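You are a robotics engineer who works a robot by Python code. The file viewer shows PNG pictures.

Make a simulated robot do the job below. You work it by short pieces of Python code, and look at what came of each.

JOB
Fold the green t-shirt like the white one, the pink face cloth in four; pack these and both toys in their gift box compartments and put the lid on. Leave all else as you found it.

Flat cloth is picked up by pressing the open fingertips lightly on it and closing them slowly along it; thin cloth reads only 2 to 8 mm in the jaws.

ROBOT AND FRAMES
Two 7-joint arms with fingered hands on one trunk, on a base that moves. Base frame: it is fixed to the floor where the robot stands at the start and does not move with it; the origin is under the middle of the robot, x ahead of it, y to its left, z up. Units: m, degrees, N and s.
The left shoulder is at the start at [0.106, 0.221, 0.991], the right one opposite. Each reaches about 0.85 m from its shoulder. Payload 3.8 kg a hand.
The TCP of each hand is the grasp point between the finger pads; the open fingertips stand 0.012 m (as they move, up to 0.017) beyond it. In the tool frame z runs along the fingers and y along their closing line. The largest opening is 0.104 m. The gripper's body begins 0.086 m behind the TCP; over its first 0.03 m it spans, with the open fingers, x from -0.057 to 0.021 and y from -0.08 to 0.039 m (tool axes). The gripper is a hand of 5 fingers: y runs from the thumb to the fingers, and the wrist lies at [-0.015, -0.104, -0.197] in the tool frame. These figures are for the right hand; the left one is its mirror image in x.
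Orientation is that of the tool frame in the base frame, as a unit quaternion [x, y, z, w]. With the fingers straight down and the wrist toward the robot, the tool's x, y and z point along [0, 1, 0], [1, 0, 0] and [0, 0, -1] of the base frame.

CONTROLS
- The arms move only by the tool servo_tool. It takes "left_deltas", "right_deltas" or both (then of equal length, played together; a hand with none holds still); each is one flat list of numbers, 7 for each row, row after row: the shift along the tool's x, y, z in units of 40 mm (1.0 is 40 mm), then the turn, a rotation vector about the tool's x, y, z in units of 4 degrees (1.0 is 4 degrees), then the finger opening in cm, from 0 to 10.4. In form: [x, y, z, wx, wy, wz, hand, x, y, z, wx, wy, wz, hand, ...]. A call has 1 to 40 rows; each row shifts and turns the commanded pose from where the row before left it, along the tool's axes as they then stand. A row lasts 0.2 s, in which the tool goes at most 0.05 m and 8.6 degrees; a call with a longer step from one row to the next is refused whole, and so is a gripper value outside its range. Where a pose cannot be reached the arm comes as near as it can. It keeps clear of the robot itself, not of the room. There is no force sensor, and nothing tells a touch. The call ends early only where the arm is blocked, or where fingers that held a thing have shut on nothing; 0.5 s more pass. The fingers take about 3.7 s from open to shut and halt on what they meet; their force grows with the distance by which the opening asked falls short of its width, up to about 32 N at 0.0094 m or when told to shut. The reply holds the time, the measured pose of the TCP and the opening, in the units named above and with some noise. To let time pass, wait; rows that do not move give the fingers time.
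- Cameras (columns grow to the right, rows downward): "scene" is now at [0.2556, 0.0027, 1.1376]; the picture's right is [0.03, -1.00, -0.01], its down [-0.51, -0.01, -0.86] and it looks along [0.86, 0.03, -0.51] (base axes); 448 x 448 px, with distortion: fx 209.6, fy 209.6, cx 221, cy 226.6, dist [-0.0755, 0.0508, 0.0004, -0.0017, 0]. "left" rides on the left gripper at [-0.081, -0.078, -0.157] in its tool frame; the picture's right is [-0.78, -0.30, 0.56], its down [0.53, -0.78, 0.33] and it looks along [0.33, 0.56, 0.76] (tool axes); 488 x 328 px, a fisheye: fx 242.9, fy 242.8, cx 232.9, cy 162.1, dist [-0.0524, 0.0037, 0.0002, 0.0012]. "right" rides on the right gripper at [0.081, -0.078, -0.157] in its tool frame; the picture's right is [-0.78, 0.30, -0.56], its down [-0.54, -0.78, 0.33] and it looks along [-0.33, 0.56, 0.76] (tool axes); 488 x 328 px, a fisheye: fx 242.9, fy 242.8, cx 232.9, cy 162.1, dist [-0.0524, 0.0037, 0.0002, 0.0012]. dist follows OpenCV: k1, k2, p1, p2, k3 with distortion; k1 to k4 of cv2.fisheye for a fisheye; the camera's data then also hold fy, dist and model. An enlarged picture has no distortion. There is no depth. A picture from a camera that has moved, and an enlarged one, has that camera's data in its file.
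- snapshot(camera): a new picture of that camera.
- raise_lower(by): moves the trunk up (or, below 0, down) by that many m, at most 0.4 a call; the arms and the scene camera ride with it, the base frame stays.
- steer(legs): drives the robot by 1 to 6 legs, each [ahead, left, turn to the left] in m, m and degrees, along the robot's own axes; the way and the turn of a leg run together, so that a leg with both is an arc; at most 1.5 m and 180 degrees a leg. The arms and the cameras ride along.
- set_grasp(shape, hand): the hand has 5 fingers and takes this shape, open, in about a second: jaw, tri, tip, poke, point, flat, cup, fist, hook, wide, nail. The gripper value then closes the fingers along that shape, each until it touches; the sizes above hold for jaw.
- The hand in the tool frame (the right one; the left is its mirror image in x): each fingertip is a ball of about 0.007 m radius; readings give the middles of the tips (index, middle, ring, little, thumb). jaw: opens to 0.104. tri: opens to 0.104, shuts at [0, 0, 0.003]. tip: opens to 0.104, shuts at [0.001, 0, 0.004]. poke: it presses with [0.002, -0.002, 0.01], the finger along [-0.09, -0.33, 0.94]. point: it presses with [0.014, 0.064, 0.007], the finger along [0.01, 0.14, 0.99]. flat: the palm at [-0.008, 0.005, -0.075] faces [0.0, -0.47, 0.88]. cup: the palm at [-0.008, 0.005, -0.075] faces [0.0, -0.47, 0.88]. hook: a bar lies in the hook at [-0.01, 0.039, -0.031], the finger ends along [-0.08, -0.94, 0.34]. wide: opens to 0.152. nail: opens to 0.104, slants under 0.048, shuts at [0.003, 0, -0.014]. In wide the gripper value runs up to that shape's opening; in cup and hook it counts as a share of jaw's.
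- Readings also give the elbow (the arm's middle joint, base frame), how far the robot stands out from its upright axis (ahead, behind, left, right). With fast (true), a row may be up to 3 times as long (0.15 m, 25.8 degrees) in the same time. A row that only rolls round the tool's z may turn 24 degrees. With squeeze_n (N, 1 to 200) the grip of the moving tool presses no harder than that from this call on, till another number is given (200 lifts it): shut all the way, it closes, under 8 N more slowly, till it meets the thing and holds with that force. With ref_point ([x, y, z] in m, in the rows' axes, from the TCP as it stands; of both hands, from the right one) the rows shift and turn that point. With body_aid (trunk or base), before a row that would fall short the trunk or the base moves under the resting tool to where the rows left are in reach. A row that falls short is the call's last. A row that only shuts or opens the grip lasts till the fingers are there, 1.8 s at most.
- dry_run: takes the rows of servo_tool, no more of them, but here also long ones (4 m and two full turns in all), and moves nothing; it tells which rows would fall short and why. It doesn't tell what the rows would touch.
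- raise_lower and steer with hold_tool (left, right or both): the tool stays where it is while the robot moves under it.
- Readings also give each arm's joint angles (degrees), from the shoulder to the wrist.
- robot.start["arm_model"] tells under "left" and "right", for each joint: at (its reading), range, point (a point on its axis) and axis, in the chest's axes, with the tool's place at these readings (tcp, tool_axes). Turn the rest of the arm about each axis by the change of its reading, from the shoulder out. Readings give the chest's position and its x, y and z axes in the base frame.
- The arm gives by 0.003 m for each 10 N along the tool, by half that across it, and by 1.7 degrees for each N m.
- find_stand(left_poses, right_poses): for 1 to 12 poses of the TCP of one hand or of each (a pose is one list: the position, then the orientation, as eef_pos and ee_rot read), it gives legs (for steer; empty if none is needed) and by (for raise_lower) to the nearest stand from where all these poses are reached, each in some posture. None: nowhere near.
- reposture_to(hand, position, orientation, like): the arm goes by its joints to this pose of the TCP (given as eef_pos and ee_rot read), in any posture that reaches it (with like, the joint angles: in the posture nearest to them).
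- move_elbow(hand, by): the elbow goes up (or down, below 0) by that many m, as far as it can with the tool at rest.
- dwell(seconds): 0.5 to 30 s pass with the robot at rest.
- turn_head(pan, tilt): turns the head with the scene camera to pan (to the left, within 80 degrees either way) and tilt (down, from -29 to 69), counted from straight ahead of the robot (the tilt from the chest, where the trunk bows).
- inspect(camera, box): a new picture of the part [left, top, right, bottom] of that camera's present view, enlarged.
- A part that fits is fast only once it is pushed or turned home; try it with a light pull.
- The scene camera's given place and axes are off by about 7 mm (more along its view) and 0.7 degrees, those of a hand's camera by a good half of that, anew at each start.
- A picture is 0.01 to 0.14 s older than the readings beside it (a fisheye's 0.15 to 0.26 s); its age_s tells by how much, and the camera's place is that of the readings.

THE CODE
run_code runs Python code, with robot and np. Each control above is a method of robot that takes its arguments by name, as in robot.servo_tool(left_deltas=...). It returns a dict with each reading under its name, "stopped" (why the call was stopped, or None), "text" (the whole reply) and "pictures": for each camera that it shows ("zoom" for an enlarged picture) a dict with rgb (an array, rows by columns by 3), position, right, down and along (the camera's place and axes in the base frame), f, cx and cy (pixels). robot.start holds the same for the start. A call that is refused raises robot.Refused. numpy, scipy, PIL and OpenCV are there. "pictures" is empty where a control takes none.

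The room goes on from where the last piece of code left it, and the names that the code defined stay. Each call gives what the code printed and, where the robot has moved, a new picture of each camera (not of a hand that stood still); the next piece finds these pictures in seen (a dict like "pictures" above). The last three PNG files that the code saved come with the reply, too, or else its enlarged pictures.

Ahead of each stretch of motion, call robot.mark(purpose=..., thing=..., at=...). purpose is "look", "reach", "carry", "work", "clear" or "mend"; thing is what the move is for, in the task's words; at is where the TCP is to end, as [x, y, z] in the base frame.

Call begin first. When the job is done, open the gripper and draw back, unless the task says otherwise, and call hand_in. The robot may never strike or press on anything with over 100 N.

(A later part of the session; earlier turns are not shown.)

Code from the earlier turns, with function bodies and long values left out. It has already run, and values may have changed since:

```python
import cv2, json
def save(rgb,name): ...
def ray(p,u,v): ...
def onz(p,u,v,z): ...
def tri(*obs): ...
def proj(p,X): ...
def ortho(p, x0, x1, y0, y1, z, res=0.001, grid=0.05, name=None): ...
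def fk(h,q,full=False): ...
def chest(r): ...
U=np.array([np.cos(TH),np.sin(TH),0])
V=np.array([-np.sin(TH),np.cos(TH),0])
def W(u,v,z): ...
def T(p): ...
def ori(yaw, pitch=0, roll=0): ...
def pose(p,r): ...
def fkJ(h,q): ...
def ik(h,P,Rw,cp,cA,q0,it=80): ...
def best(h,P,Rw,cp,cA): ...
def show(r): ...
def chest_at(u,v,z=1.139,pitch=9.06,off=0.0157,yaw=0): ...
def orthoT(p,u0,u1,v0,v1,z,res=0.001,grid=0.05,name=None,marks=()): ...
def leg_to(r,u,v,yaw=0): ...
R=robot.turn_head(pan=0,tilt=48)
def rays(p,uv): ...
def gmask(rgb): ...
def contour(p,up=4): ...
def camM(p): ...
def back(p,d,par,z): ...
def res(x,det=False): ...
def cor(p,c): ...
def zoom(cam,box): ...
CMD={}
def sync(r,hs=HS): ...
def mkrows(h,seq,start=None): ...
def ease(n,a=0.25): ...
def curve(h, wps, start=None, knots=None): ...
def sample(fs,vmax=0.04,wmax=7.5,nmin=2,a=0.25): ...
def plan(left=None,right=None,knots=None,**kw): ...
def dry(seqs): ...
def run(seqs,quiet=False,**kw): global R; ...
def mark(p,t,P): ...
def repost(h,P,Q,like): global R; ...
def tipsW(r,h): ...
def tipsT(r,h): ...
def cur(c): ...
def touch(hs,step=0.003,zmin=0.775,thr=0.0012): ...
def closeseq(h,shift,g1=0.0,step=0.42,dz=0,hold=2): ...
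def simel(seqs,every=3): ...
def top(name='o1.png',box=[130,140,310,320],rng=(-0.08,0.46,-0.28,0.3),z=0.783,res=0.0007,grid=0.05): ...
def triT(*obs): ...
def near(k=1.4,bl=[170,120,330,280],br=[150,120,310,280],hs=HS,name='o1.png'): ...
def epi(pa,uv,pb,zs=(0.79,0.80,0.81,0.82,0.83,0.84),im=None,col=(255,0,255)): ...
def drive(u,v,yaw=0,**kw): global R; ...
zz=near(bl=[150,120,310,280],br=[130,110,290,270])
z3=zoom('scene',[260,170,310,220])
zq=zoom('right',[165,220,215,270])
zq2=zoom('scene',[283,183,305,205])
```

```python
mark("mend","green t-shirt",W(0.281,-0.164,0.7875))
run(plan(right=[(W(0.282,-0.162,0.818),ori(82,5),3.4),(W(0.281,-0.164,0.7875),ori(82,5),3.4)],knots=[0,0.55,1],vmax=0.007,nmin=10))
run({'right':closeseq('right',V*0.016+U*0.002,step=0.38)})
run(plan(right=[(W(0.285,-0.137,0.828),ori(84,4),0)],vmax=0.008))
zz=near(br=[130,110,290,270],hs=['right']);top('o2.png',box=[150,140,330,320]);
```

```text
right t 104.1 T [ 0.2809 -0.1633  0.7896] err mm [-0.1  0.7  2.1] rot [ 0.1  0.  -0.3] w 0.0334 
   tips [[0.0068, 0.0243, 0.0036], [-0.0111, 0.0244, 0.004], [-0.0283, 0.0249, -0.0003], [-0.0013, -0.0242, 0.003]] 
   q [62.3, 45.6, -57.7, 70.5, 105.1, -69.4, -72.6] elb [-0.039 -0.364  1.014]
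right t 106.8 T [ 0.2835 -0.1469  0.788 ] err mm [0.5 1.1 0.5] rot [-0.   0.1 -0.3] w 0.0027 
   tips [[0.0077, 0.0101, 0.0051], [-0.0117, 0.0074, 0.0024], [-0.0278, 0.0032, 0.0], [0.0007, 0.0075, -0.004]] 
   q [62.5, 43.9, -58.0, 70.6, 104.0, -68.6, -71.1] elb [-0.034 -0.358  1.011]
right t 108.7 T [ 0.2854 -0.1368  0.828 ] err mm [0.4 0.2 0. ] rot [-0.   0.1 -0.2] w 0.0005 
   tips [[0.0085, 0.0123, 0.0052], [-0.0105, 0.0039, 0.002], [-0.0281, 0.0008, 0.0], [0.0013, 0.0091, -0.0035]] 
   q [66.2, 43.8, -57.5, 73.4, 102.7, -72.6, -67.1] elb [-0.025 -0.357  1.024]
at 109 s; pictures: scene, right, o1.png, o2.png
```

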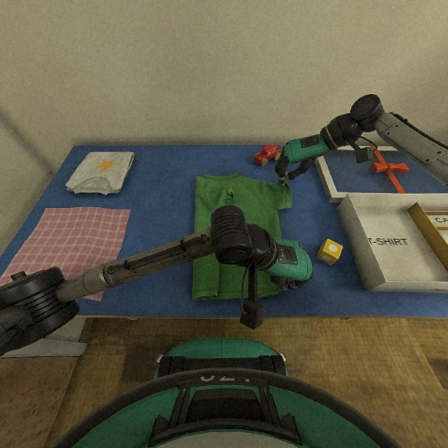

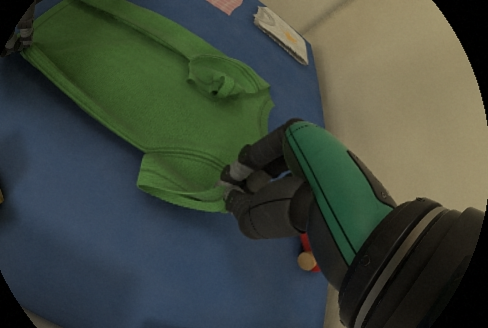

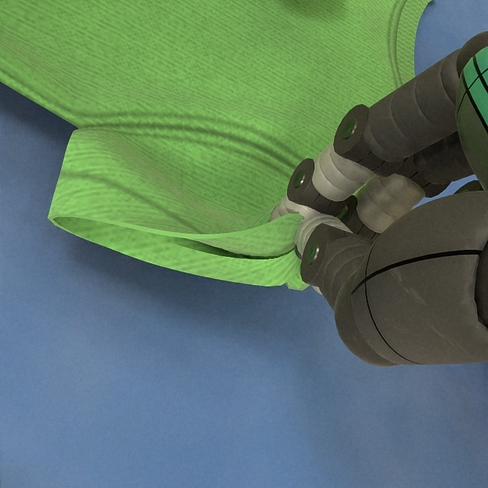

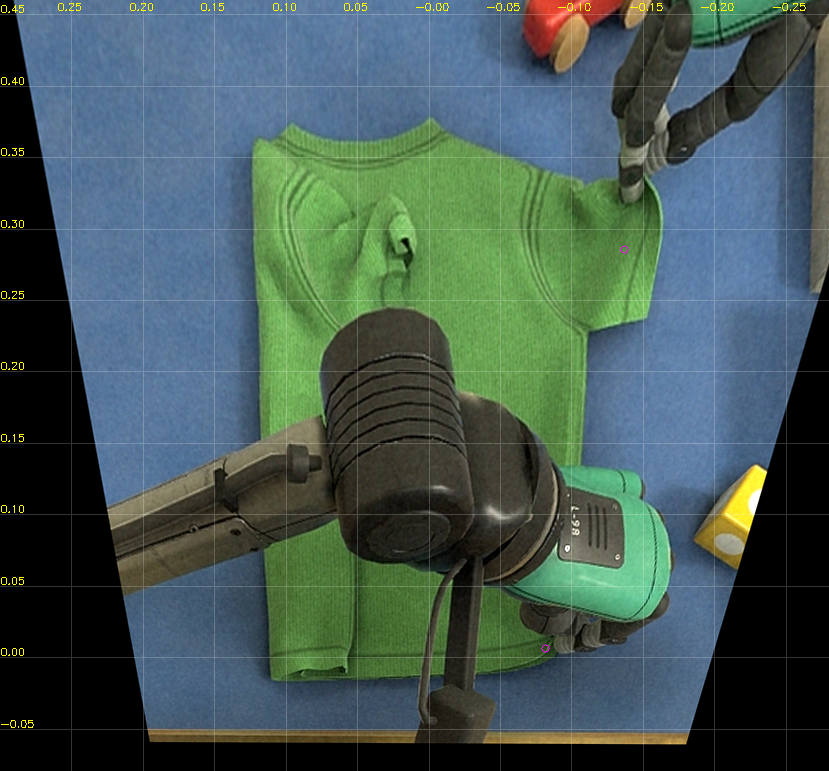

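```python
mark("work","green t-shirt",W(0.280,0.045,0.822))
sq=plan(left=[(W(0.005,-0.073,0.818),ori(-87,9),0),(W(0.004,-0.060,0.821),ori(-87,16),0),(W(0.003,-0.046,0.818),ori(-87,24),0),(W(0.003,-0.036,0.811),ori(-87,31),0)],
        right=[(W(0.286,-0.100,0.866),ori(87,0),0),(W(0.284,-0.048,0.881),ori(90,-7),0),(W(0.282,-0.004,0.872),ori(93,-15),0),(W(0.280,0.026,0.848),ori(95,-22),0)],knots=[0,0.27,0.55,0.8,1],vmax=0.013)
simel(sq);dry(sq);run(sq)
top('o1.png',box=[150,140,330,320]);zr=zoom('right',[0,0,328,328]);orthoT(zr,-0.08,0.42,-0.15,0.25,0.79,name='o2.png',res=0.0007,grid=0.025);zz=near(bl=[150,110,350,310],hs=['left'],name='o3.png')
```

```text
left elbow min z 0.905 end [-0.135  0.452  0.923] margin 16 err 0.2 q [ 29.  44. -61. 127.  73. -33. -38.]
right elbow min z 1.024 end [ 0.055 -0.219  1.062] margin 32 err 0.2 q [ 83.  15. -75.  65.  83. -83. -48.]
dry 21 every row is in reach
left fingertips at the last pose, as now bent (base frame): [[0.597, -0.183, 0.811], [0.619, -0.188, 0.812], [0.63, -0.176, 0.813], [0.644, -0.168, 0.823], [0.606, -0.185, 0.82]]
right fingertips at the last pose, as now bent (base frame): [[0.858, -0.074, 0.839], [0.877, -0.077, 0.845], [0.895, -0.074, 0.848], [0.907, -0.064, 0.858], [0.865, -0.072, 0.849]]
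left t 113.4 T [ 0.0033 -0.0355  0.8115] err mm [0.3 0.5 0.5] rot [ 0.  -0.2 -0.2] w 0.0 
   tips [[-0.0058, 0.0021, 0.0029], [0.0147, 0.01, 0.0051], [0.0283, 0.0019, 0.0004], [0.0031, 0.0088, -0.0036]] 
   q [28.6, 43.8, -60.9, 126.9, 72.7, -33.0, -37.7] elb [-0.135  0.453  0.923]
right t 113.4 T [0.2805 0.0266 0.8479] err mm [ 0.5  0.6 -0.1] rot [-0.2 -0.1 -0. ] w 0.0005 
   tips [[0.0085, 0.0123, 0.0052], [-0.0105, 0.0039, 0.002], [-0.0281, 0.0008, 0.0], [0.0013, 0.0099, -0.004]] 
   q [83.4, 14.8, -75.5, 65.0, 83.0, -82.4, -47.7] elb [ 0.056 -0.22   1.063]
at 113 s; pictures: scene, right, left, o1.png, o2.png, o3.png
```

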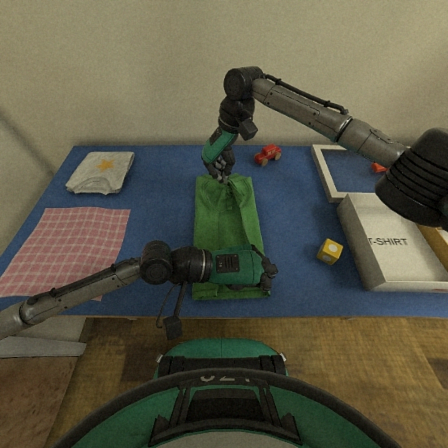

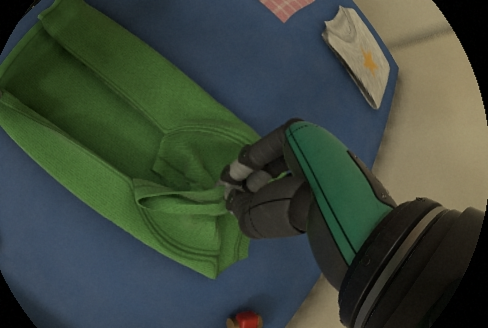

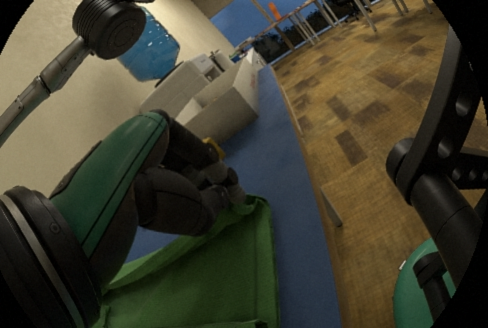

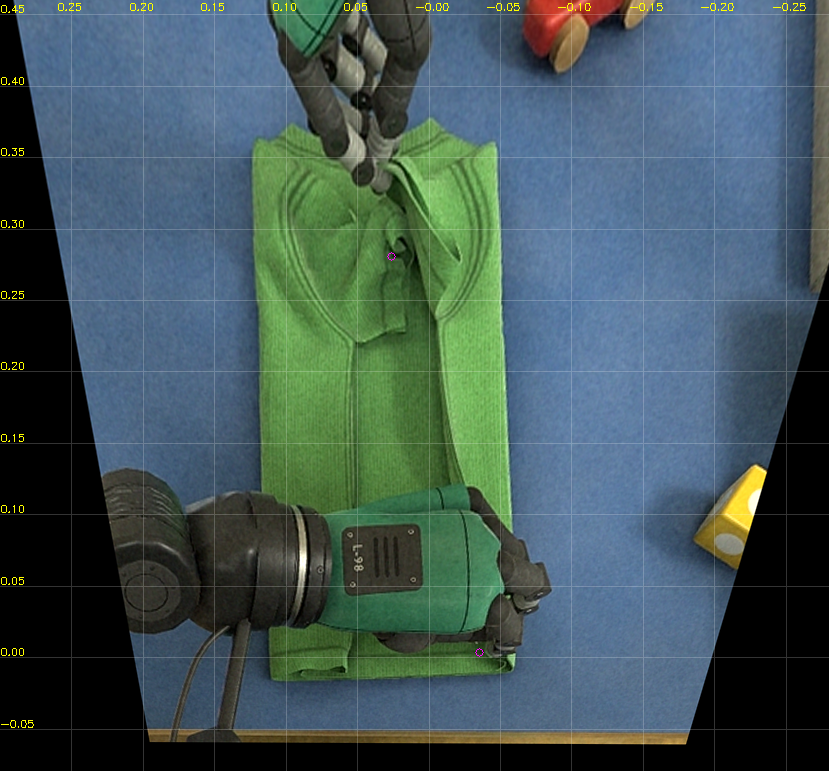

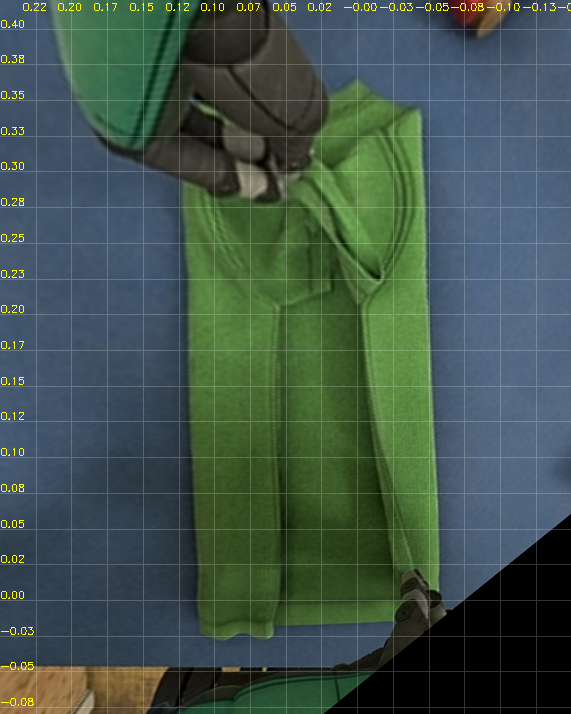

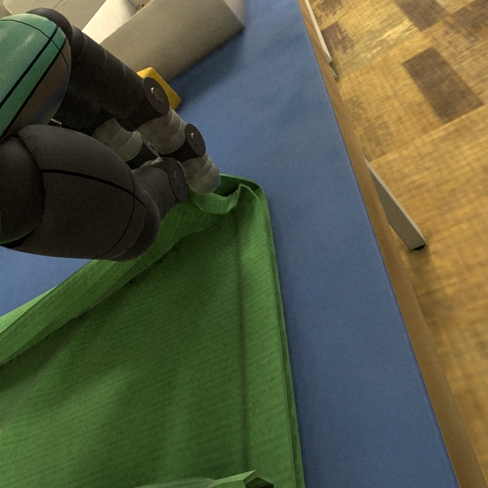

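```python
run(plan(left=[(W(0.003,-0.023,0.798),ori(-87,36),0)],right=[(W(0.279,0.041,0.828),ori(96,-26),0),(W(0.279,0.047,0.810),ori(96,-28),0)][1:],vmax=0.008),quiet=True)
mark("clear","green t-shirt",W(0.279,0.07,0.87))
sq=plan(left=[(W(0.003,-0.020,0.802),ori(-87,36),1.8),(W(0.003,0.010,0.804),ori(-87,36),2.4),(W(0.003,0.045,0.86),ori(-87,22),2.6)],
         right=[(W(0.279,0.050,0.815),ori(96,-28),1.8),(W(0.279,0.068,0.824),ori(96,-27),2.4),(W(0.275,0.075,0.875),ori(92,-16),2.6)],knots=[0,0.28,0.6,1],nmin=14,a=0.15)
simel(sq);run(sq)
top('o1.png',box=[150,140,330,320]);zz=near(bl=[150,110,370,328],br=[0,0,328,328],name='o2.png')
```

```text
left elbow min z 0.93 end [-0.136  0.512  0.996] margin 5 err 0.2 q [ 36.  61. -56. 139.  81. -40. -30.]
right elbow min z 1.055 end [ 0.058 -0.201  1.066] margin 27 err 0.1 q [ 84.  11. -72.  64.  84. -81. -43.]
left t 118.7 T [0.003  0.0457 0.8597] err mm [-0.   0.7 -0.3] rot [-0.1  0.  -0. ] w 0.0256 
   tips [[-0.0055, 0.0198, 0.0034], [0.0104, 0.0198, 0.0044], [0.0276, 0.0209, -0.0008], [0.0003, -0.0218, 0.0021]] 
   q [35.0, 60.7, -54.8, 139.4, 80.5, -40.1, -30.6] elb [-0.138  0.512  0.994]
right t 118.7 T [0.275  0.0757 0.8755] err mm [0.  0.7 0.5] rot [-0.1 -0.1 -0.1] w 0.025 
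   tips [[0.0061, 0.0199, 0.0032], [-0.0108, 0.0203, 0.0037], [-0.0282, 0.0204, 0.0003], [0.0002, -0.0208, 0.0032]] 
   q [84.3, 11.2, -72.7, 64.3, 84.9, -80.6, -42.8] elb [ 0.059 -0.202  1.068]
at 119 s; pictures: scene, right, left, o1.png, o2.png
```

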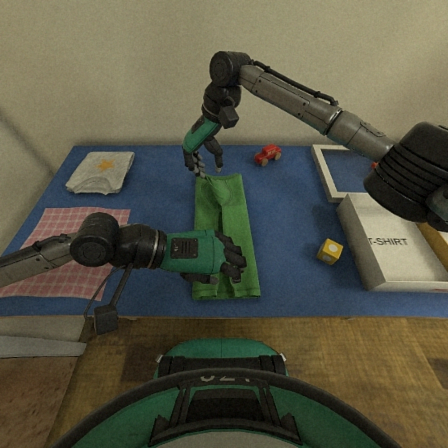

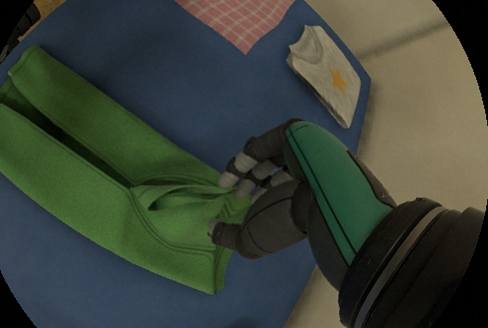

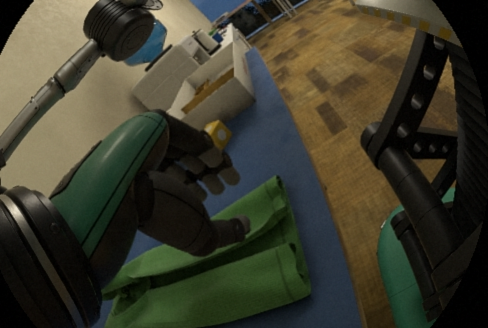

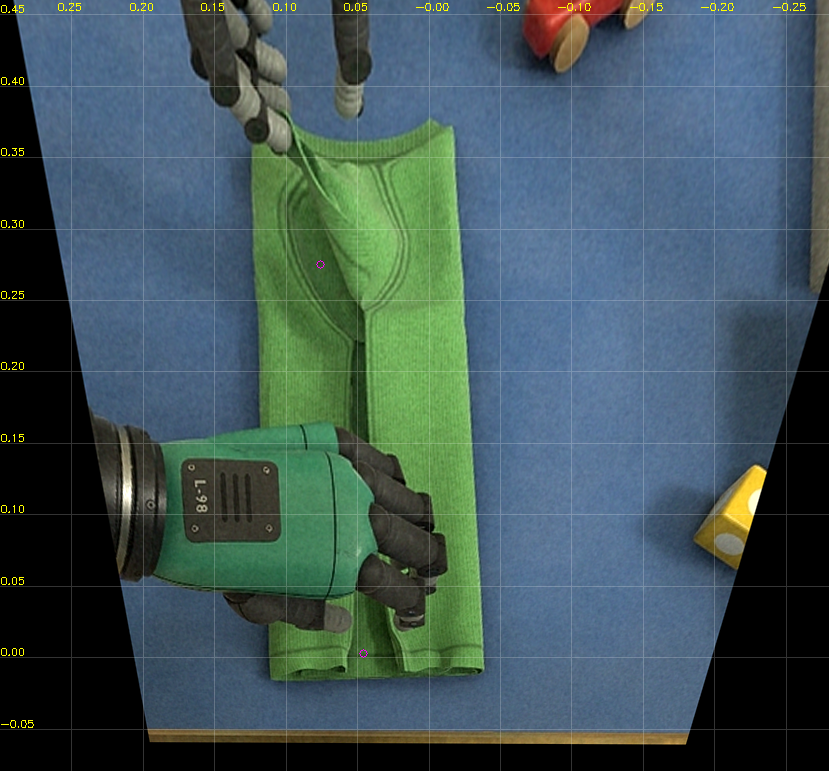

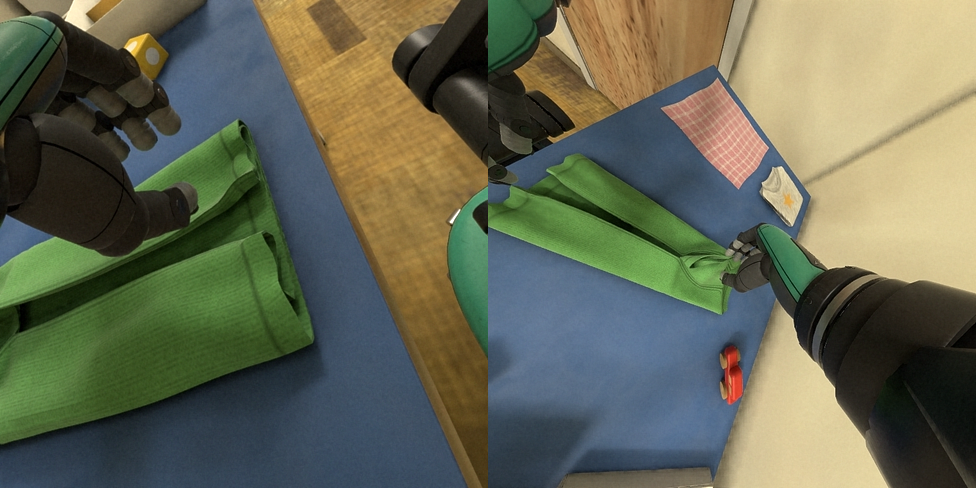

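```python
zq=zoom('right',[180,135,280,235]);zq2=zoom('scene',[180,140,240,200]);save(np.clip(zq['rgb']*1.5,0,255),'o1.png');save(np.clip(zq2['rgb']*1.5,0,255),'o2.png')
zq3=zoom('left',[85,235,178,328]);save(np.clip(zq3['rgb']*1.7,0,255),'o3.png')
```

```text
at 119 s; pictures: o1.png, o2.png, o3.png
```

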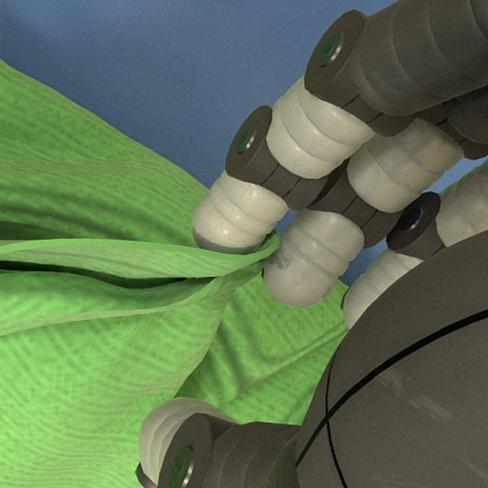

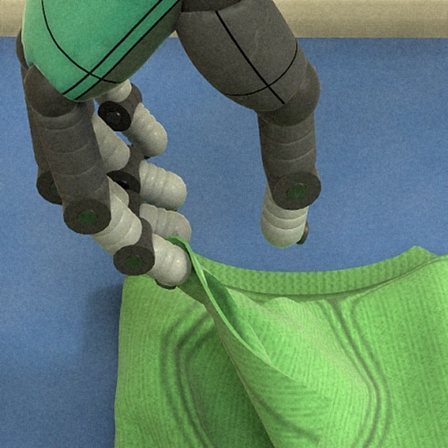

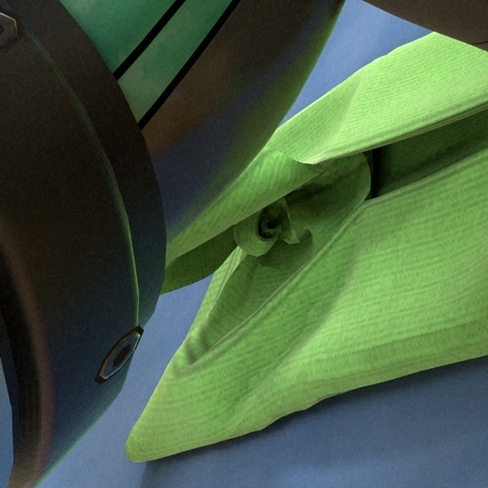

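```python
def at_off(u,v,z,Q,off): return W(u,v,z)-Q.apply(off)
offF=np.array([-0.002,0.02,0.004])
print(T(CMD['right'][0]+CMD['right'][1].apply(offF)))
mark("mend","green t-shirt",W(0.28,-0.10,0.885))
wp=[(0.279,0.035,0.900,92,-8),(0.281,-0.035,0.903,90,0),(0.283,-0.085,0.884,88,6)]
sq=plan(right=[(at_off(u,v,z,ori(y,p),offF),ori(y,p),2.6) for u,v,z,y,p in wp],vmax=0.013)
simel(sq);run(sq)
top('o1.png',box=[150,140,330,320]);zz=near(br=[0,0,328,328],hs=['right'],name='o2.png')
```

```text
[0.2764 0.0932 0.8656]
right elbow min z 1.037 end [-0.013 -0.351  1.037] margin 34 err 0.1 q [ 70.  42. -56.  77. 104. -77. -63.]
right t 123.5 T [ 0.2799 -0.105   0.8858] err mm [-0.4  0.2 -0.1] rot [ 0.2 -0.2 -0.3] w 0.0251 
   tips [[0.0061, 0.0199, 0.0032], [-0.0108, 0.0203, 0.0037], [-0.0282, 0.0204, 0.0003], [0.0002, -0.0208, 0.0032]] 
   q [70.3, 42.3, -56.0, 76.8, 104.1, -77.2, -63.3] elb [-0.014 -0.351  1.038]
at 123 s; pictures: scene, right, o1.png, o2.png
```

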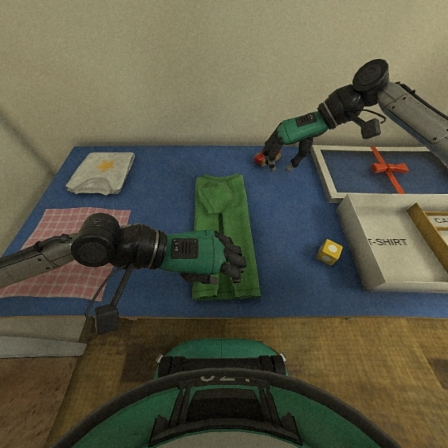

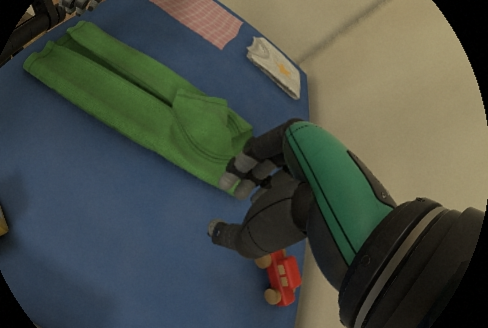

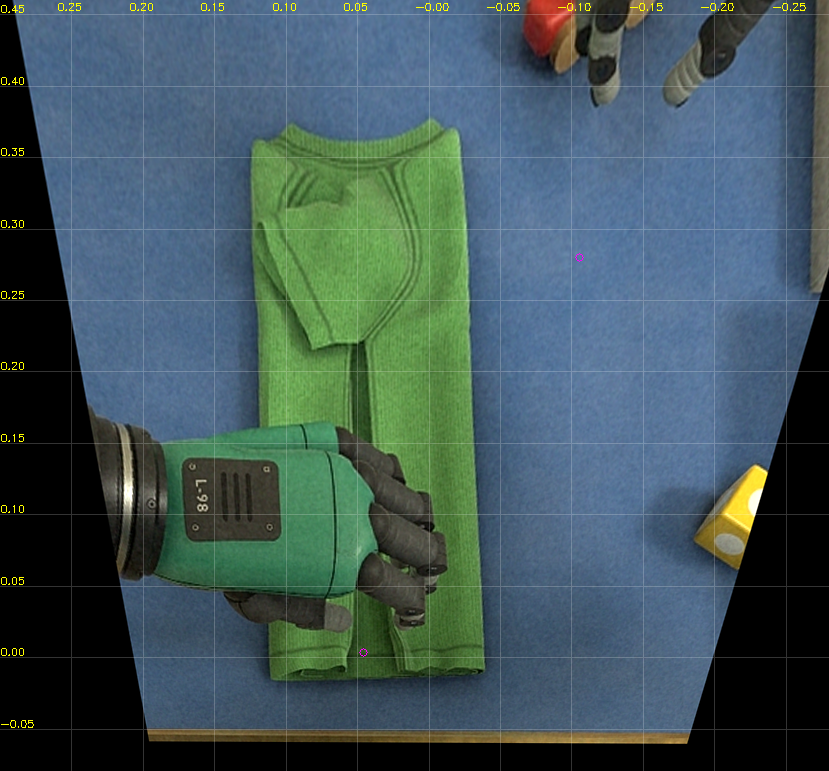

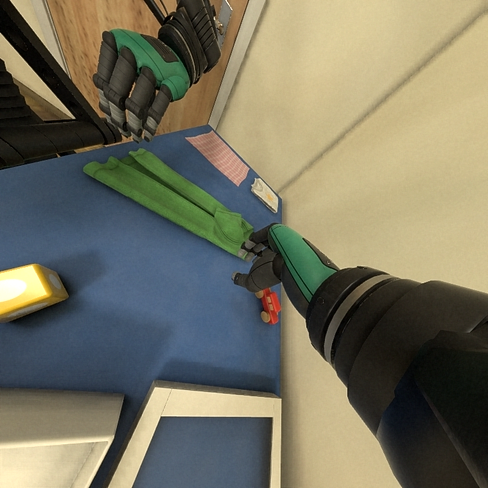

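```python
zs=zoom('scene',[190,165,255,230]);zq=zoom('right',[160,80,290,210])
save(np.clip(np.hstack([cv2.resize(zs['rgb'],(488,488),interpolation=cv2.INTER_CUBIC),zq['rgb']])*1.5,0,255),'o1.png')
zw=zoom('scene',[60,135,140,215]);orthoT(zw,0.25,0.52,0.3,0.56,0.797,name='o2.png',res=0.0005,grid=0.025);
```

```text
at 123 s; pictures: o1.png, o2.png
```

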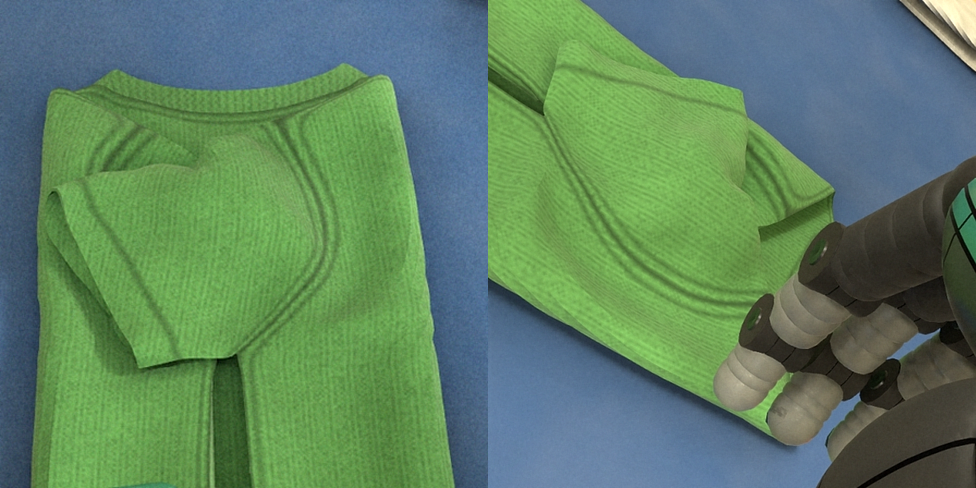

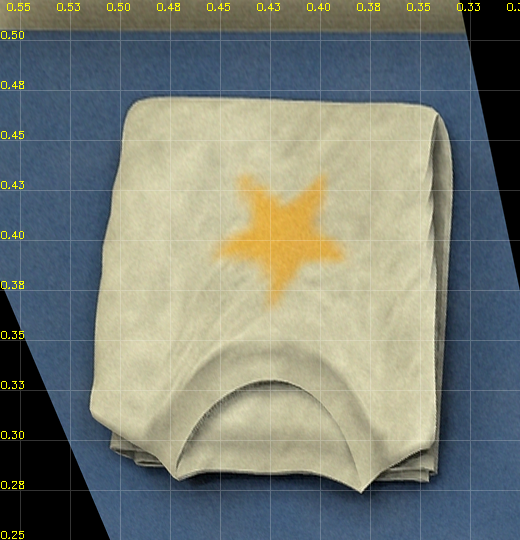

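```python
QL=ori(-30,0,-8);QR=ori(34,0,8)
sq=plan(left=[(W(0.14,0.12,0.89),ori(-70,10,-3),3.2),(W(0.31,0.125,0.875),ori(-38,0,-7),3.4),(W(0.352,0.106,0.836),QL,3.4)],
        right=[(W(0.31,-0.075,0.885),ori(66,3,3),3.0),(W(0.345,-0.025,0.868),ori(42,0,7),3.4),(W(0.357,-0.006,0.836),QR,3.4)],knots=[0,0.4,0.75,1],vmax=0.035)
simel(sq);dry(sq)
for h,x in(('left',-0.081),('right',0.081)): P,Q,_=sq[h][-1];print(h,T(P+Q.apply([x,-0.078,-0.157])))
```

```text
left elbow min z 0.995 end [0.012 0.38  1.003] margin 5 err 0.1 q [ 66.  27. -57.  76.  59. -60.  11.]
right elbow min z 1.031 end [ 0.023 -0.287  1.031] margin 38 err 0.1 q [ 74.  28. -68.  72.  70. -54.   7.]
dry 22 every row is in reach
left fingertips at the last pose, as now bent (base frame): [[0.945, -0.006, 0.833], [0.952, 0.009, 0.831], [0.959, 0.025, 0.832], [0.967, 0.039, 0.842], [0.91, 0.015, 0.833]]
right fingertips at the last pose, as now bent (base frame): [[0.959, -0.085, 0.833], [0.97, -0.098, 0.831], [0.982, -0.111, 0.833], [0.994, -0.122, 0.842], [0.932, -0.117, 0.833]]
left [0.2553 0.0945 1.0027]
right [ 0.2597 -0.0012  1.0027]
at 123 s; pictures: scene
```

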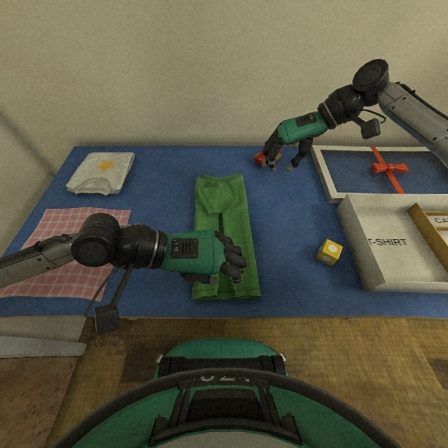

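```python
mark("reach","green t-shirt",W(0.352,0.106,0.80))
zs0=zs;zq0=zq
run(sq)
zz=near(bl=[160,130,340,310],br=[130,130,310,310]);print(tipsT(R,'left'),tipsT(R,'right'))
```

```text
left t 128.1 T [0.3522 0.1066 0.8357] err mm [ 0.2  0.6 -0.3] rot [ 0.2 -0.   0.2] w 0.033 
   tips [[-0.0059, 0.023, 0.0044], [0.0114, 0.0234, 0.0041], [0.0277, 0.0236, 0.0001], [-0.0002, -0.0238, 0.0029]] 
   q [67.2, 27.5, -58.2, 76.3, 60.4, -59.5, 11.0] elb [0.013 0.382 1.004]
right t 128.1 T [ 0.3568 -0.0053  0.8364] err mm [-0.2  0.7  0.4] rot [0.  0.2 0.3] w 0.0333 
   tips [[0.0069, 0.0232, 0.0038], [-0.0114, 0.0237, 0.0039], [-0.0286, 0.0251, -0.0008], [0.0002, -0.0249, 0.003]] 
   q [73.7, 28.3, -67.5, 72.8, 69.8, -54.7, 7.3] elb [ 0.023 -0.287  1.028]
[[0.3688 0.0894 0.8321]
 [0.3778 0.104  0.83  ]
 [0.3864 0.1183 0.8317]
 [0.3972 0.1318 0.8417]
 [0.3313 0.118  0.8329]] [[ 0.372   0.0137  0.8336]
 [ 0.3825 -0.0011  0.8309]
 [ 0.3935 -0.015   0.8331]
 [ 0.4036 -0.0278  0.8428]
 [ 0.3358 -0.0187  0.8335]]
at 128 s; pictures: scene, right, left, o1.png
```

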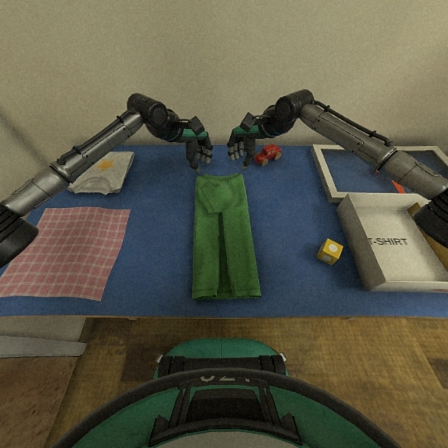

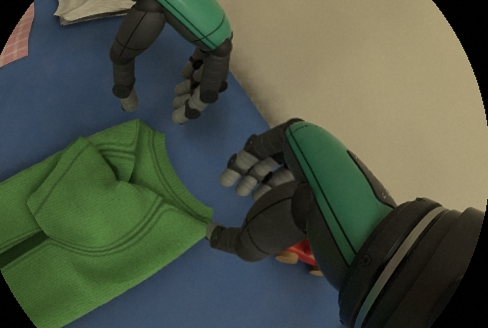

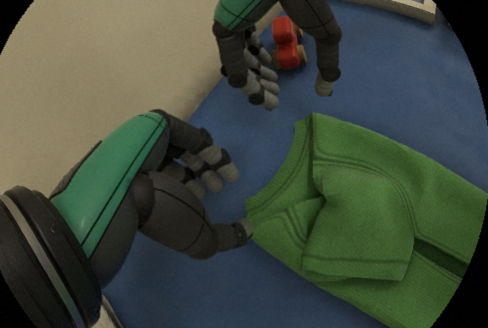

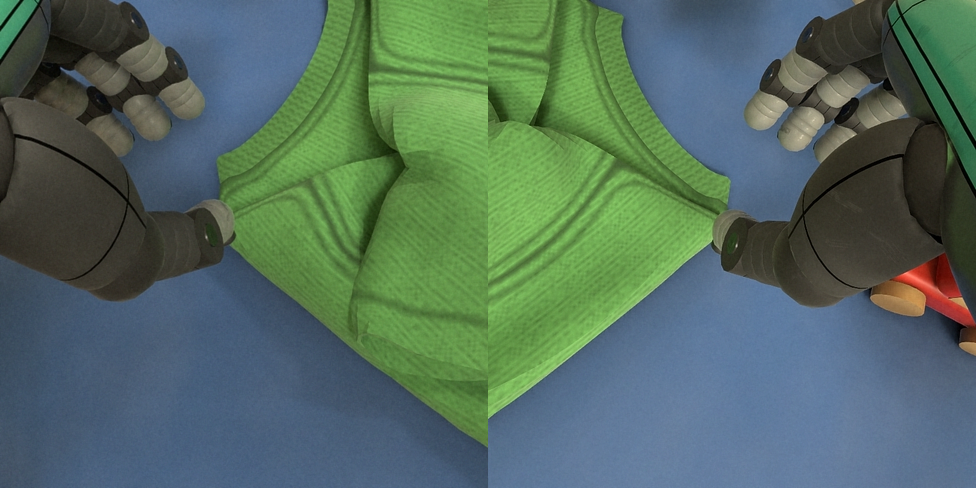

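```python
A=zoom('left',[230,95,370,235]);B=zoom('right',[85,105,225,245])
save(np.clip(np.hstack([A['rgb'],B['rgb']])*1.5,0,255),'o1.png')
zs=zoom('scene',[190,165,255,230]);orthoT(zs,0.2,0.42,-0.06,0.16,0.79,name='o2.png',res=0.0004,grid=0.02,marks=np.r_[tipsT(R,'left'),tipsT(R,'right')]);
```

```text
at 128 s; pictures: o1.png, o2.png
```

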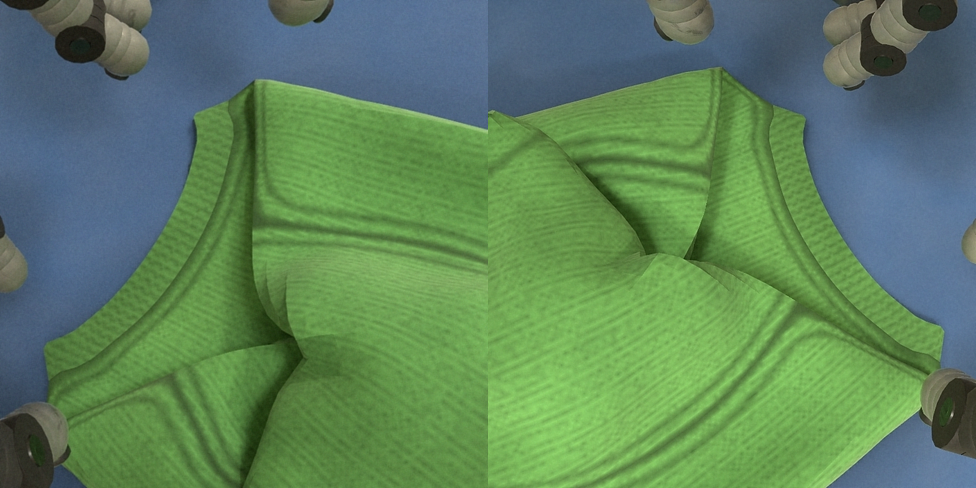

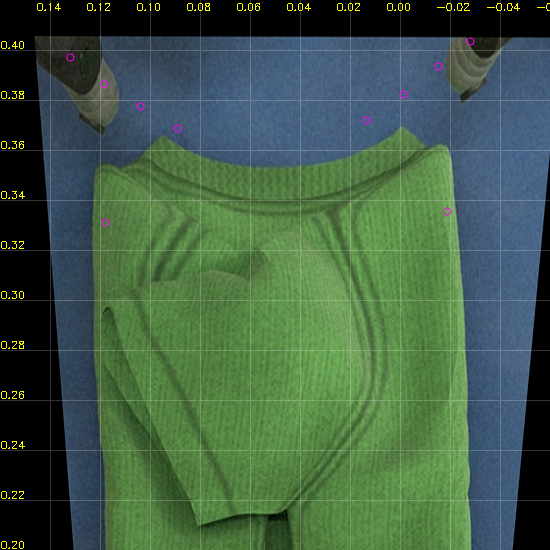

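```python
def fromortho(p,x,y,u1,v1,res,z): return proj(p,W(u1-y*res,v1-x*res,z))[0]
fo=lambda x,y: tuple(fromortho(zs,x,y,0.42,0.16,0.0004,0.79))
print('collar R',triT((A,194,115),(B,943-488,329)),triT((A,194,115),(B,943-488,329),(zs,*fo(403,126))))
print('collar L',triT((A,45,345),(B,806-488,118)),triT((A,45,345),(B,806-488,118),(zs,*fo(164,136))))
print('corner R',triT((A,256,79),(zs,*fo(445,146))))
print('corner L',triT((B,722-488,67),(zs,*fo(98,168))))
print('sleeve seam R',triT((A,252,228),(B,795-488,301)))
print('sleeve seam L',triT((A,175,371),(B,712-488,171)))
print('notch',triT((A,303,358),(B,646-488,256)))
```

```text
collar R (array([ 0.3793, -0.0015,  0.7738]), [0.0008, 0.0008]) (array([ 0.3765, -0.0008,  0.781 ]), [0.0022, 0.0018, 0.0023])
collar L (array([0.3759, 0.0992, 0.7744]), [0.0004, 0.0004]) (array([0.3724, 0.0967, 0.7822]), [0.0024, 0.0011, 0.0019])
corner R (array([ 0.3614, -0.0169,  0.7885]), [0.0016, 0.0016])
corner L (array([0.3484, 0.12  , 0.7938]), [0.0003, 0.0003])
sleeve seam R (array([0.331 , 0.0325, 0.7891]), [0.0011, 0.0011])
sleeve seam L (array([0.3256, 0.083 , 0.795 ]), [0.0004, 0.0004])
notch (array([0.2956, 0.0623, 0.8027]), [0.0007, 0.0007])
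at 128 s; pictures: none, as the robot has not moved
```

```python
print(T(onz(A,45,345,0.782)),T(onz(B,455,329,0.782)))
QL=ori(-25,-2,-10);QR=ori(29,-2,10)
sq=plan(left=[(W(0.355,0.102,0.805),QL,3.3),(W(0.355,0.102,0.7895),QL,3.3)],right=[(W(0.360,-0.001,0.805),QR,3.3),(W(0.360,-0.001,0.7895),QR,3.3)],knots=[0,0.6,1],vmax=0.008)
dry(sq);run(sq)
zz=near(bl=[170,130,300,260],br=[160,130,290,260]);print(tipsT(R,'left'),tipsT(R,'right'))
```

```text
[0.3722 0.0991 0.782 ] [ 0.3743 -0.0017  0.782 ]
dry 9 every row is in reach
left fingertips at the last pose, as now bent (base frame): [[0.952, -0.01, 0.786], [0.958, 0.006, 0.783], [0.964, 0.023, 0.784], [0.971, 0.038, 0.793], [0.909, 0.01, 0.788]]
right fingertips at the last pose, as now bent (base frame): [[0.965, -0.079, 0.786], [0.976, -0.092, 0.783], [0.987, -0.105, 0.784], [0.998, -0.118, 0.793], [0.93, -0.113, 0.788]]
left t 130.1 T [0.3555 0.1019 0.7921] err mm [ 0.5 -0.1  2.6] rot [ 0.1 -0.2  0.1] w 0.0334 
   tips [[-0.0059, 0.023, 0.0044], [0.0107, 0.0226, 0.0037], [0.0277, 0.0236, 0.0001], [-0.0009, -0.025, 0.0028]] 
   q [64.5, 24.2, -58.8, 70.5, 57.2, -56.3, 14.9] elb [0.012 0.365 0.99 ]
right t 130.1 T [ 0.3594 -0.0008  0.7902] err mm [-0.6  0.2  0.7] rot [-0.1 -0.   0.1] w 0.0333 
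   tips [[0.0069, 0.0232, 0.0038], [-0.0114, 0.0237, 0.0039], [-0.0286, 0.0251, -0.0008], [0.0002, -0.0249, 0.003]] 
   q [70.6, 24.8, -68.3, 66.9, 66.8, -51.6, 11.0] elb [ 0.023 -0.27   1.012]
[[0.3734 0.0862 0.788 ]
 [0.38   0.1013 0.7858]
 [0.3883 0.1166 0.7863]
 [0.3982 0.1312 0.7955]
 [0.3322 0.1113 0.7904]] [[ 0.3761  0.0168  0.7869]
 [ 0.3851  0.0013  0.7836]
 [ 0.395  -0.0136  0.7852]
 [ 0.4044 -0.0273  0.7943]
 [ 0.3372 -0.0123  0.7881]]
at 130 s; pictures: scene, right, left, o1.png
```

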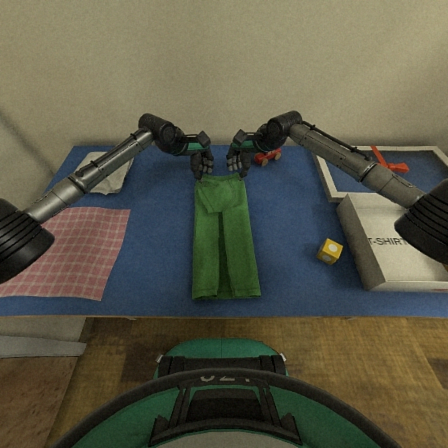

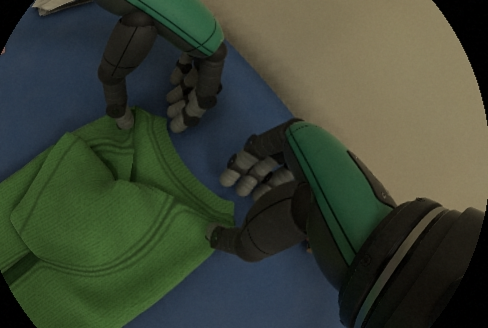

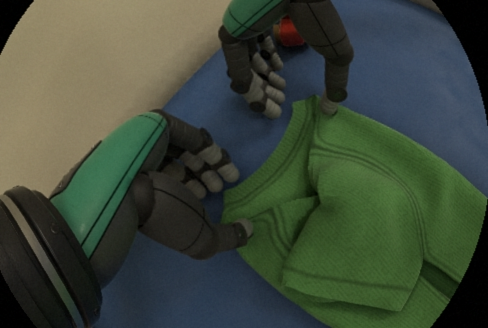

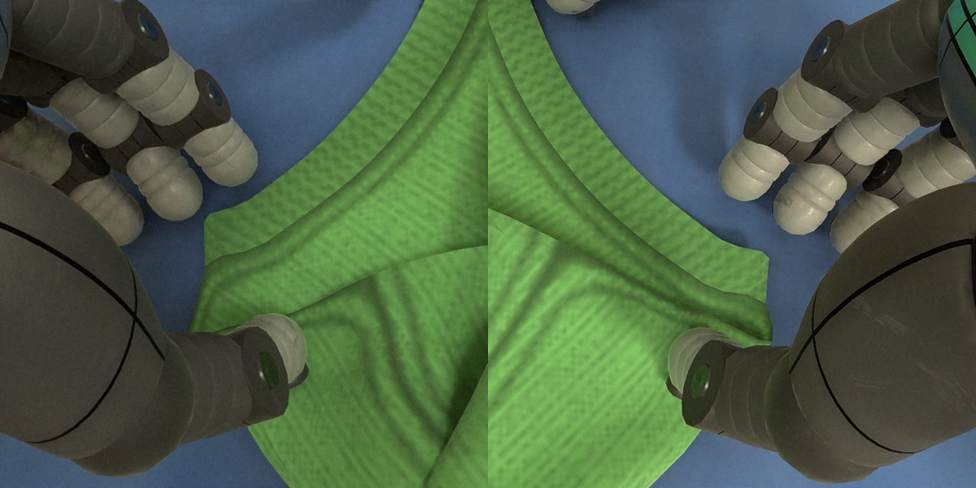

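```python
def ydir(h): y=CMD[h][1].apply([0,1,0]);y[2]=0;return y/np.linalg.norm(y)
mark("work","green t-shirt",W(0.26,0.106,0.915))
run({'left':closeseq('left',-ydir('left')*0.016,step=0.38),'right':closeseq('right',-ydir('right')*0.016,step=0.38,dz=-0.0012)})
run(plan(left=[(W(0.338,0.109,0.826),QL,0)],right=[(W(0.343,-0.009,0.826),QR,0)],vmax=0.008))
zz=near(bl=[150,110,350,310],br=[110,110,310,310])
```

```text
left t 132.8 T [0.3411 0.1089 0.7902] err mm [0.6 0.2 0.7] rot [ 0.  -0.1  0.1] w 0.0018 
   tips [[-0.007, 0.0078, 0.0034], [0.0101, 0.0053, 0.0014], [0.0278, 0.0026, 0.0008], [-0.0004, 0.0049, -0.003]] 
   q [62.5, 27.3, -58.7, 75.8, 56.2, -56.7, 17.0] elb [0.001 0.381 0.985]
right t 132.8 T [ 0.3453 -0.0084  0.7881] err mm [-0.7  0.3 -0.2] rot [-0.1 -0.   0.1] w 0.0062 
   tips [[0.0062, 0.009, 0.0028], [-0.0105, 0.0078, 0.0024], [-0.0275, 0.0046, 0.0002], [0.0014, 0.0003, -0.0005]] 
   q [69.9, 28.5, -69.8, 72.3, 66.4, -51.0, 13.7] elb [ 0.015 -0.288  1.012]
STOPPED stopped in row 2 (left hand): the held thing left the tool; the commanded pose is now the measured one
t: 133.6
left_eef_pos: [0.9167, 0.0082, 0.7919]
left_ee_rot: [0.802, 0.59, -0.083, 0.037]
left_gripper_width: 0.0
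left_shape: jaw
left_fingertips: [[-0.0071, 0.0068, 0.0049], [0.0127, 0.0033, 0.0023], [0.0283, 0.0013, 0.0004], [0.0434, 0.0026, -0.0119], [0.0003, 0.0048, -0.0016]]
left_joint angles: [62.6, 27.5, -58.6, 76.2, 56.4, -57.1, 17.2]
left_elbow: [0.5449, 0.2331, 0.9861]
right_eef_pos: [0.9372, -0.1075, 0.7918]
right_ee_rot: [0.449, 0.889, 0.024, -0.085]
right_gripper_width: 0.0058
right_shape: jaw
right_fingertips: [[0.0062, 0.009, 0.0028], [-0.011, 0.0067, 0.0025], [-0.0275, 0.0046, 
left t 133.6 T [0.3401 0.1092 0.7919] err mm [  2.1   0.2 -34.1] rot [ 0.2 -0.2  0.1] w 0.0 
   tips [[-0.0071, 0.0068, 0.0049], [0.0127, 0.0033, 0.0023], [0.0283, 0.0013, 0.0004], [0.0003, 0.0048, -0.0016]] 
   q [62.6, 27.5, -58.6, 76.2, 56.4, -57.1, 17.2] elb [0.001 0.381 0.986]
right t 133.6 T [ 0.3451 -0.0082  0.7918] err mm [  2.1   0.8 -34.2] rot [-0.1 -0.   0. ] w 0.0058 
   tips [[0.0062, 0.009, 0.0028], [-0.011, 0.0067, 0.0025], [-0.0275, 0.0046, 0.0002], [0.0003, 0.0023, -0.001]] 
   q [70.1, 28.7, -69.6, 72.9, 66.4, -51.4, 14.0] elb [ 0.015 -0.29   1.013]
at 134 s; pictures: scene, right, left, o1.png
```

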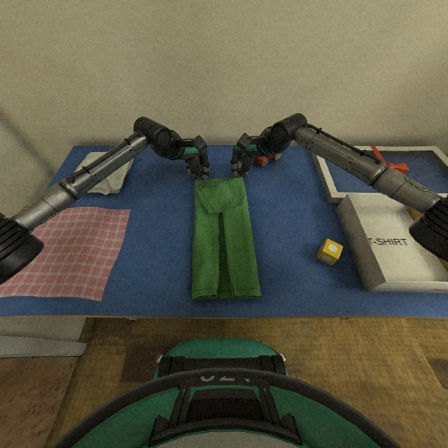

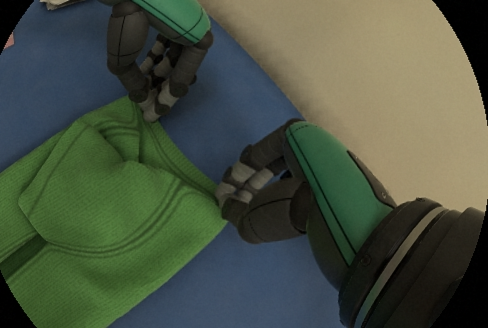

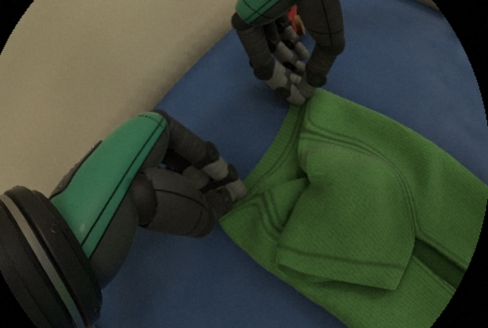

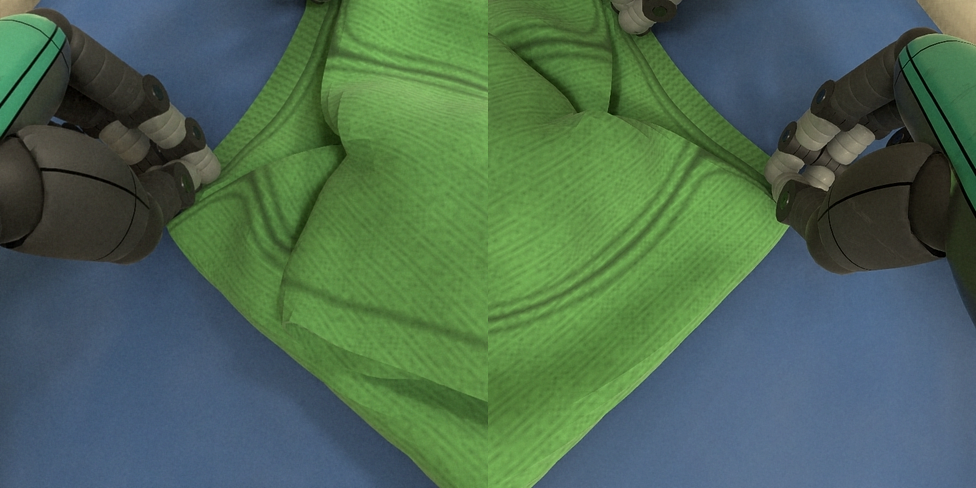

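```python
sync(R)
A=zoom('left',[200,170,260,230]);B=zoom('right',[120,75,180,135]);C=zoom('left',[275,65,335,125]);D=zoom('scene',[185,160,225,200])
save(np.clip(np.hstack([A['rgb'],B['rgb']])*1.7,0,255),'o1.png');save(np.clip(np.hstack([C['rgb'],cv2.resize(D['rgb'],(488,488))])*1.7,0,255),'o2.png')
```

```text
at 134 s; pictures: o1.png, o2.png
```

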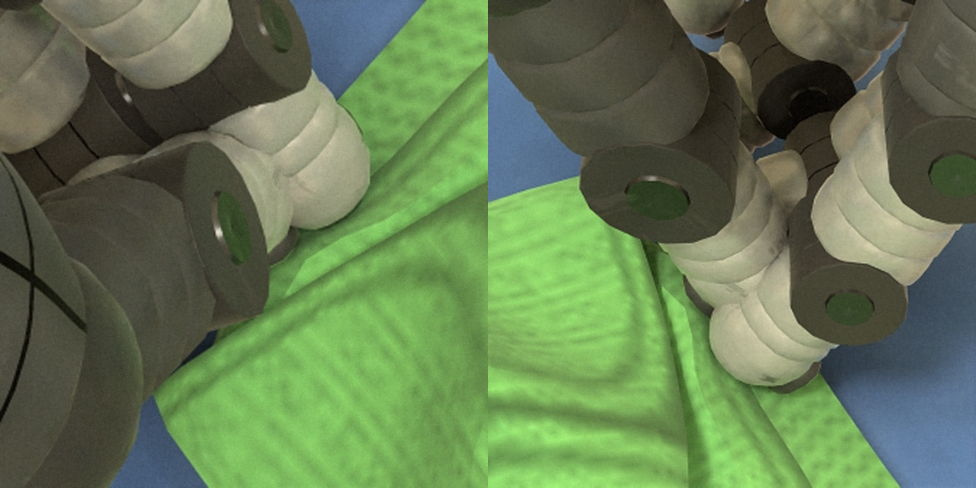

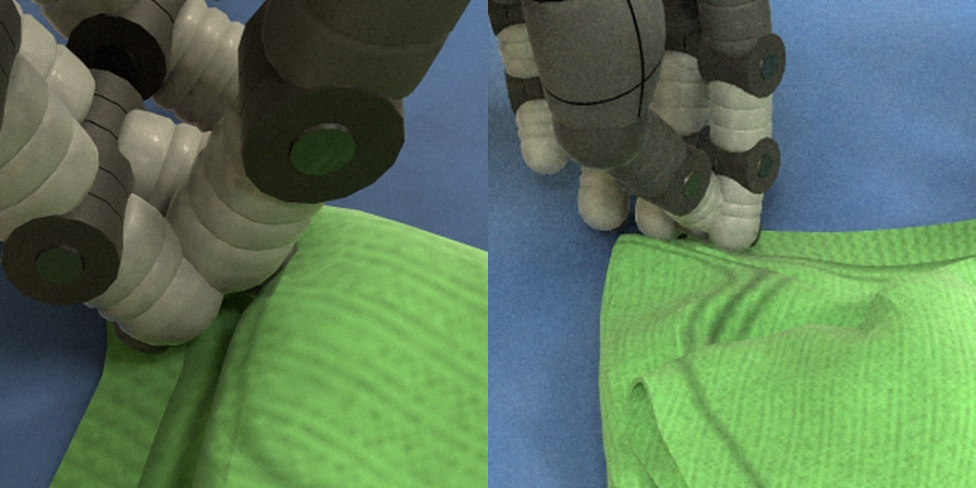

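```python
mark("mend","green t-shirt",W(0.345,0.108,0.835))
run(plan(left=[(W(0.346,0.112,0.812),QL,1.2),(W(0.350,0.112,0.838),QL,4.2)],right=[(W(0.344,-0.008,0.808),QR,0),(W(0.340,-0.008,0.828),QR,0)],knots=[0,0.4,1],nmin=9,vmax=0.009))
zz=near(bl=[180,80,380,280],br=[90,90,290,290])
```

```text
left t 135.9 T [0.3503 0.112  0.8384] err mm [ 0.3 -0.   0.4] rot [ 0.1 -0.3  0.1] w 0.0408 
   tips [[-0.0054, 0.0286, 0.0039], [0.0116, 0.0282, 0.004], [0.0268, 0.0295, -0.0006], [0.0005, -0.0286, 0.0033]] 
   q [66.5, 27.5, -56.6, 76.8, 58.5, -62.1, 16.9] elb [0.012 0.382 1.002]
right t 135.9 T [ 0.3403 -0.0085  0.8278] err mm [ 0.3 -0.5 -0.2] rot [-0.1 -0.   0.1] w 0.0 
   tips [[0.0074, 0.0052, 0.0036], [-0.0114, 0.0035, 0.004], [-0.0278, 0.0038, -0.0006], [-0.0013, -0.0035, 0.0022]] 
   q [72.2, 30.6, -68.2, 77.5, 66.5, -55.6, 16.5] elb [ 0.016 -0.299  1.025]
at 136 s; pictures: scene, right, left, o1.png
```

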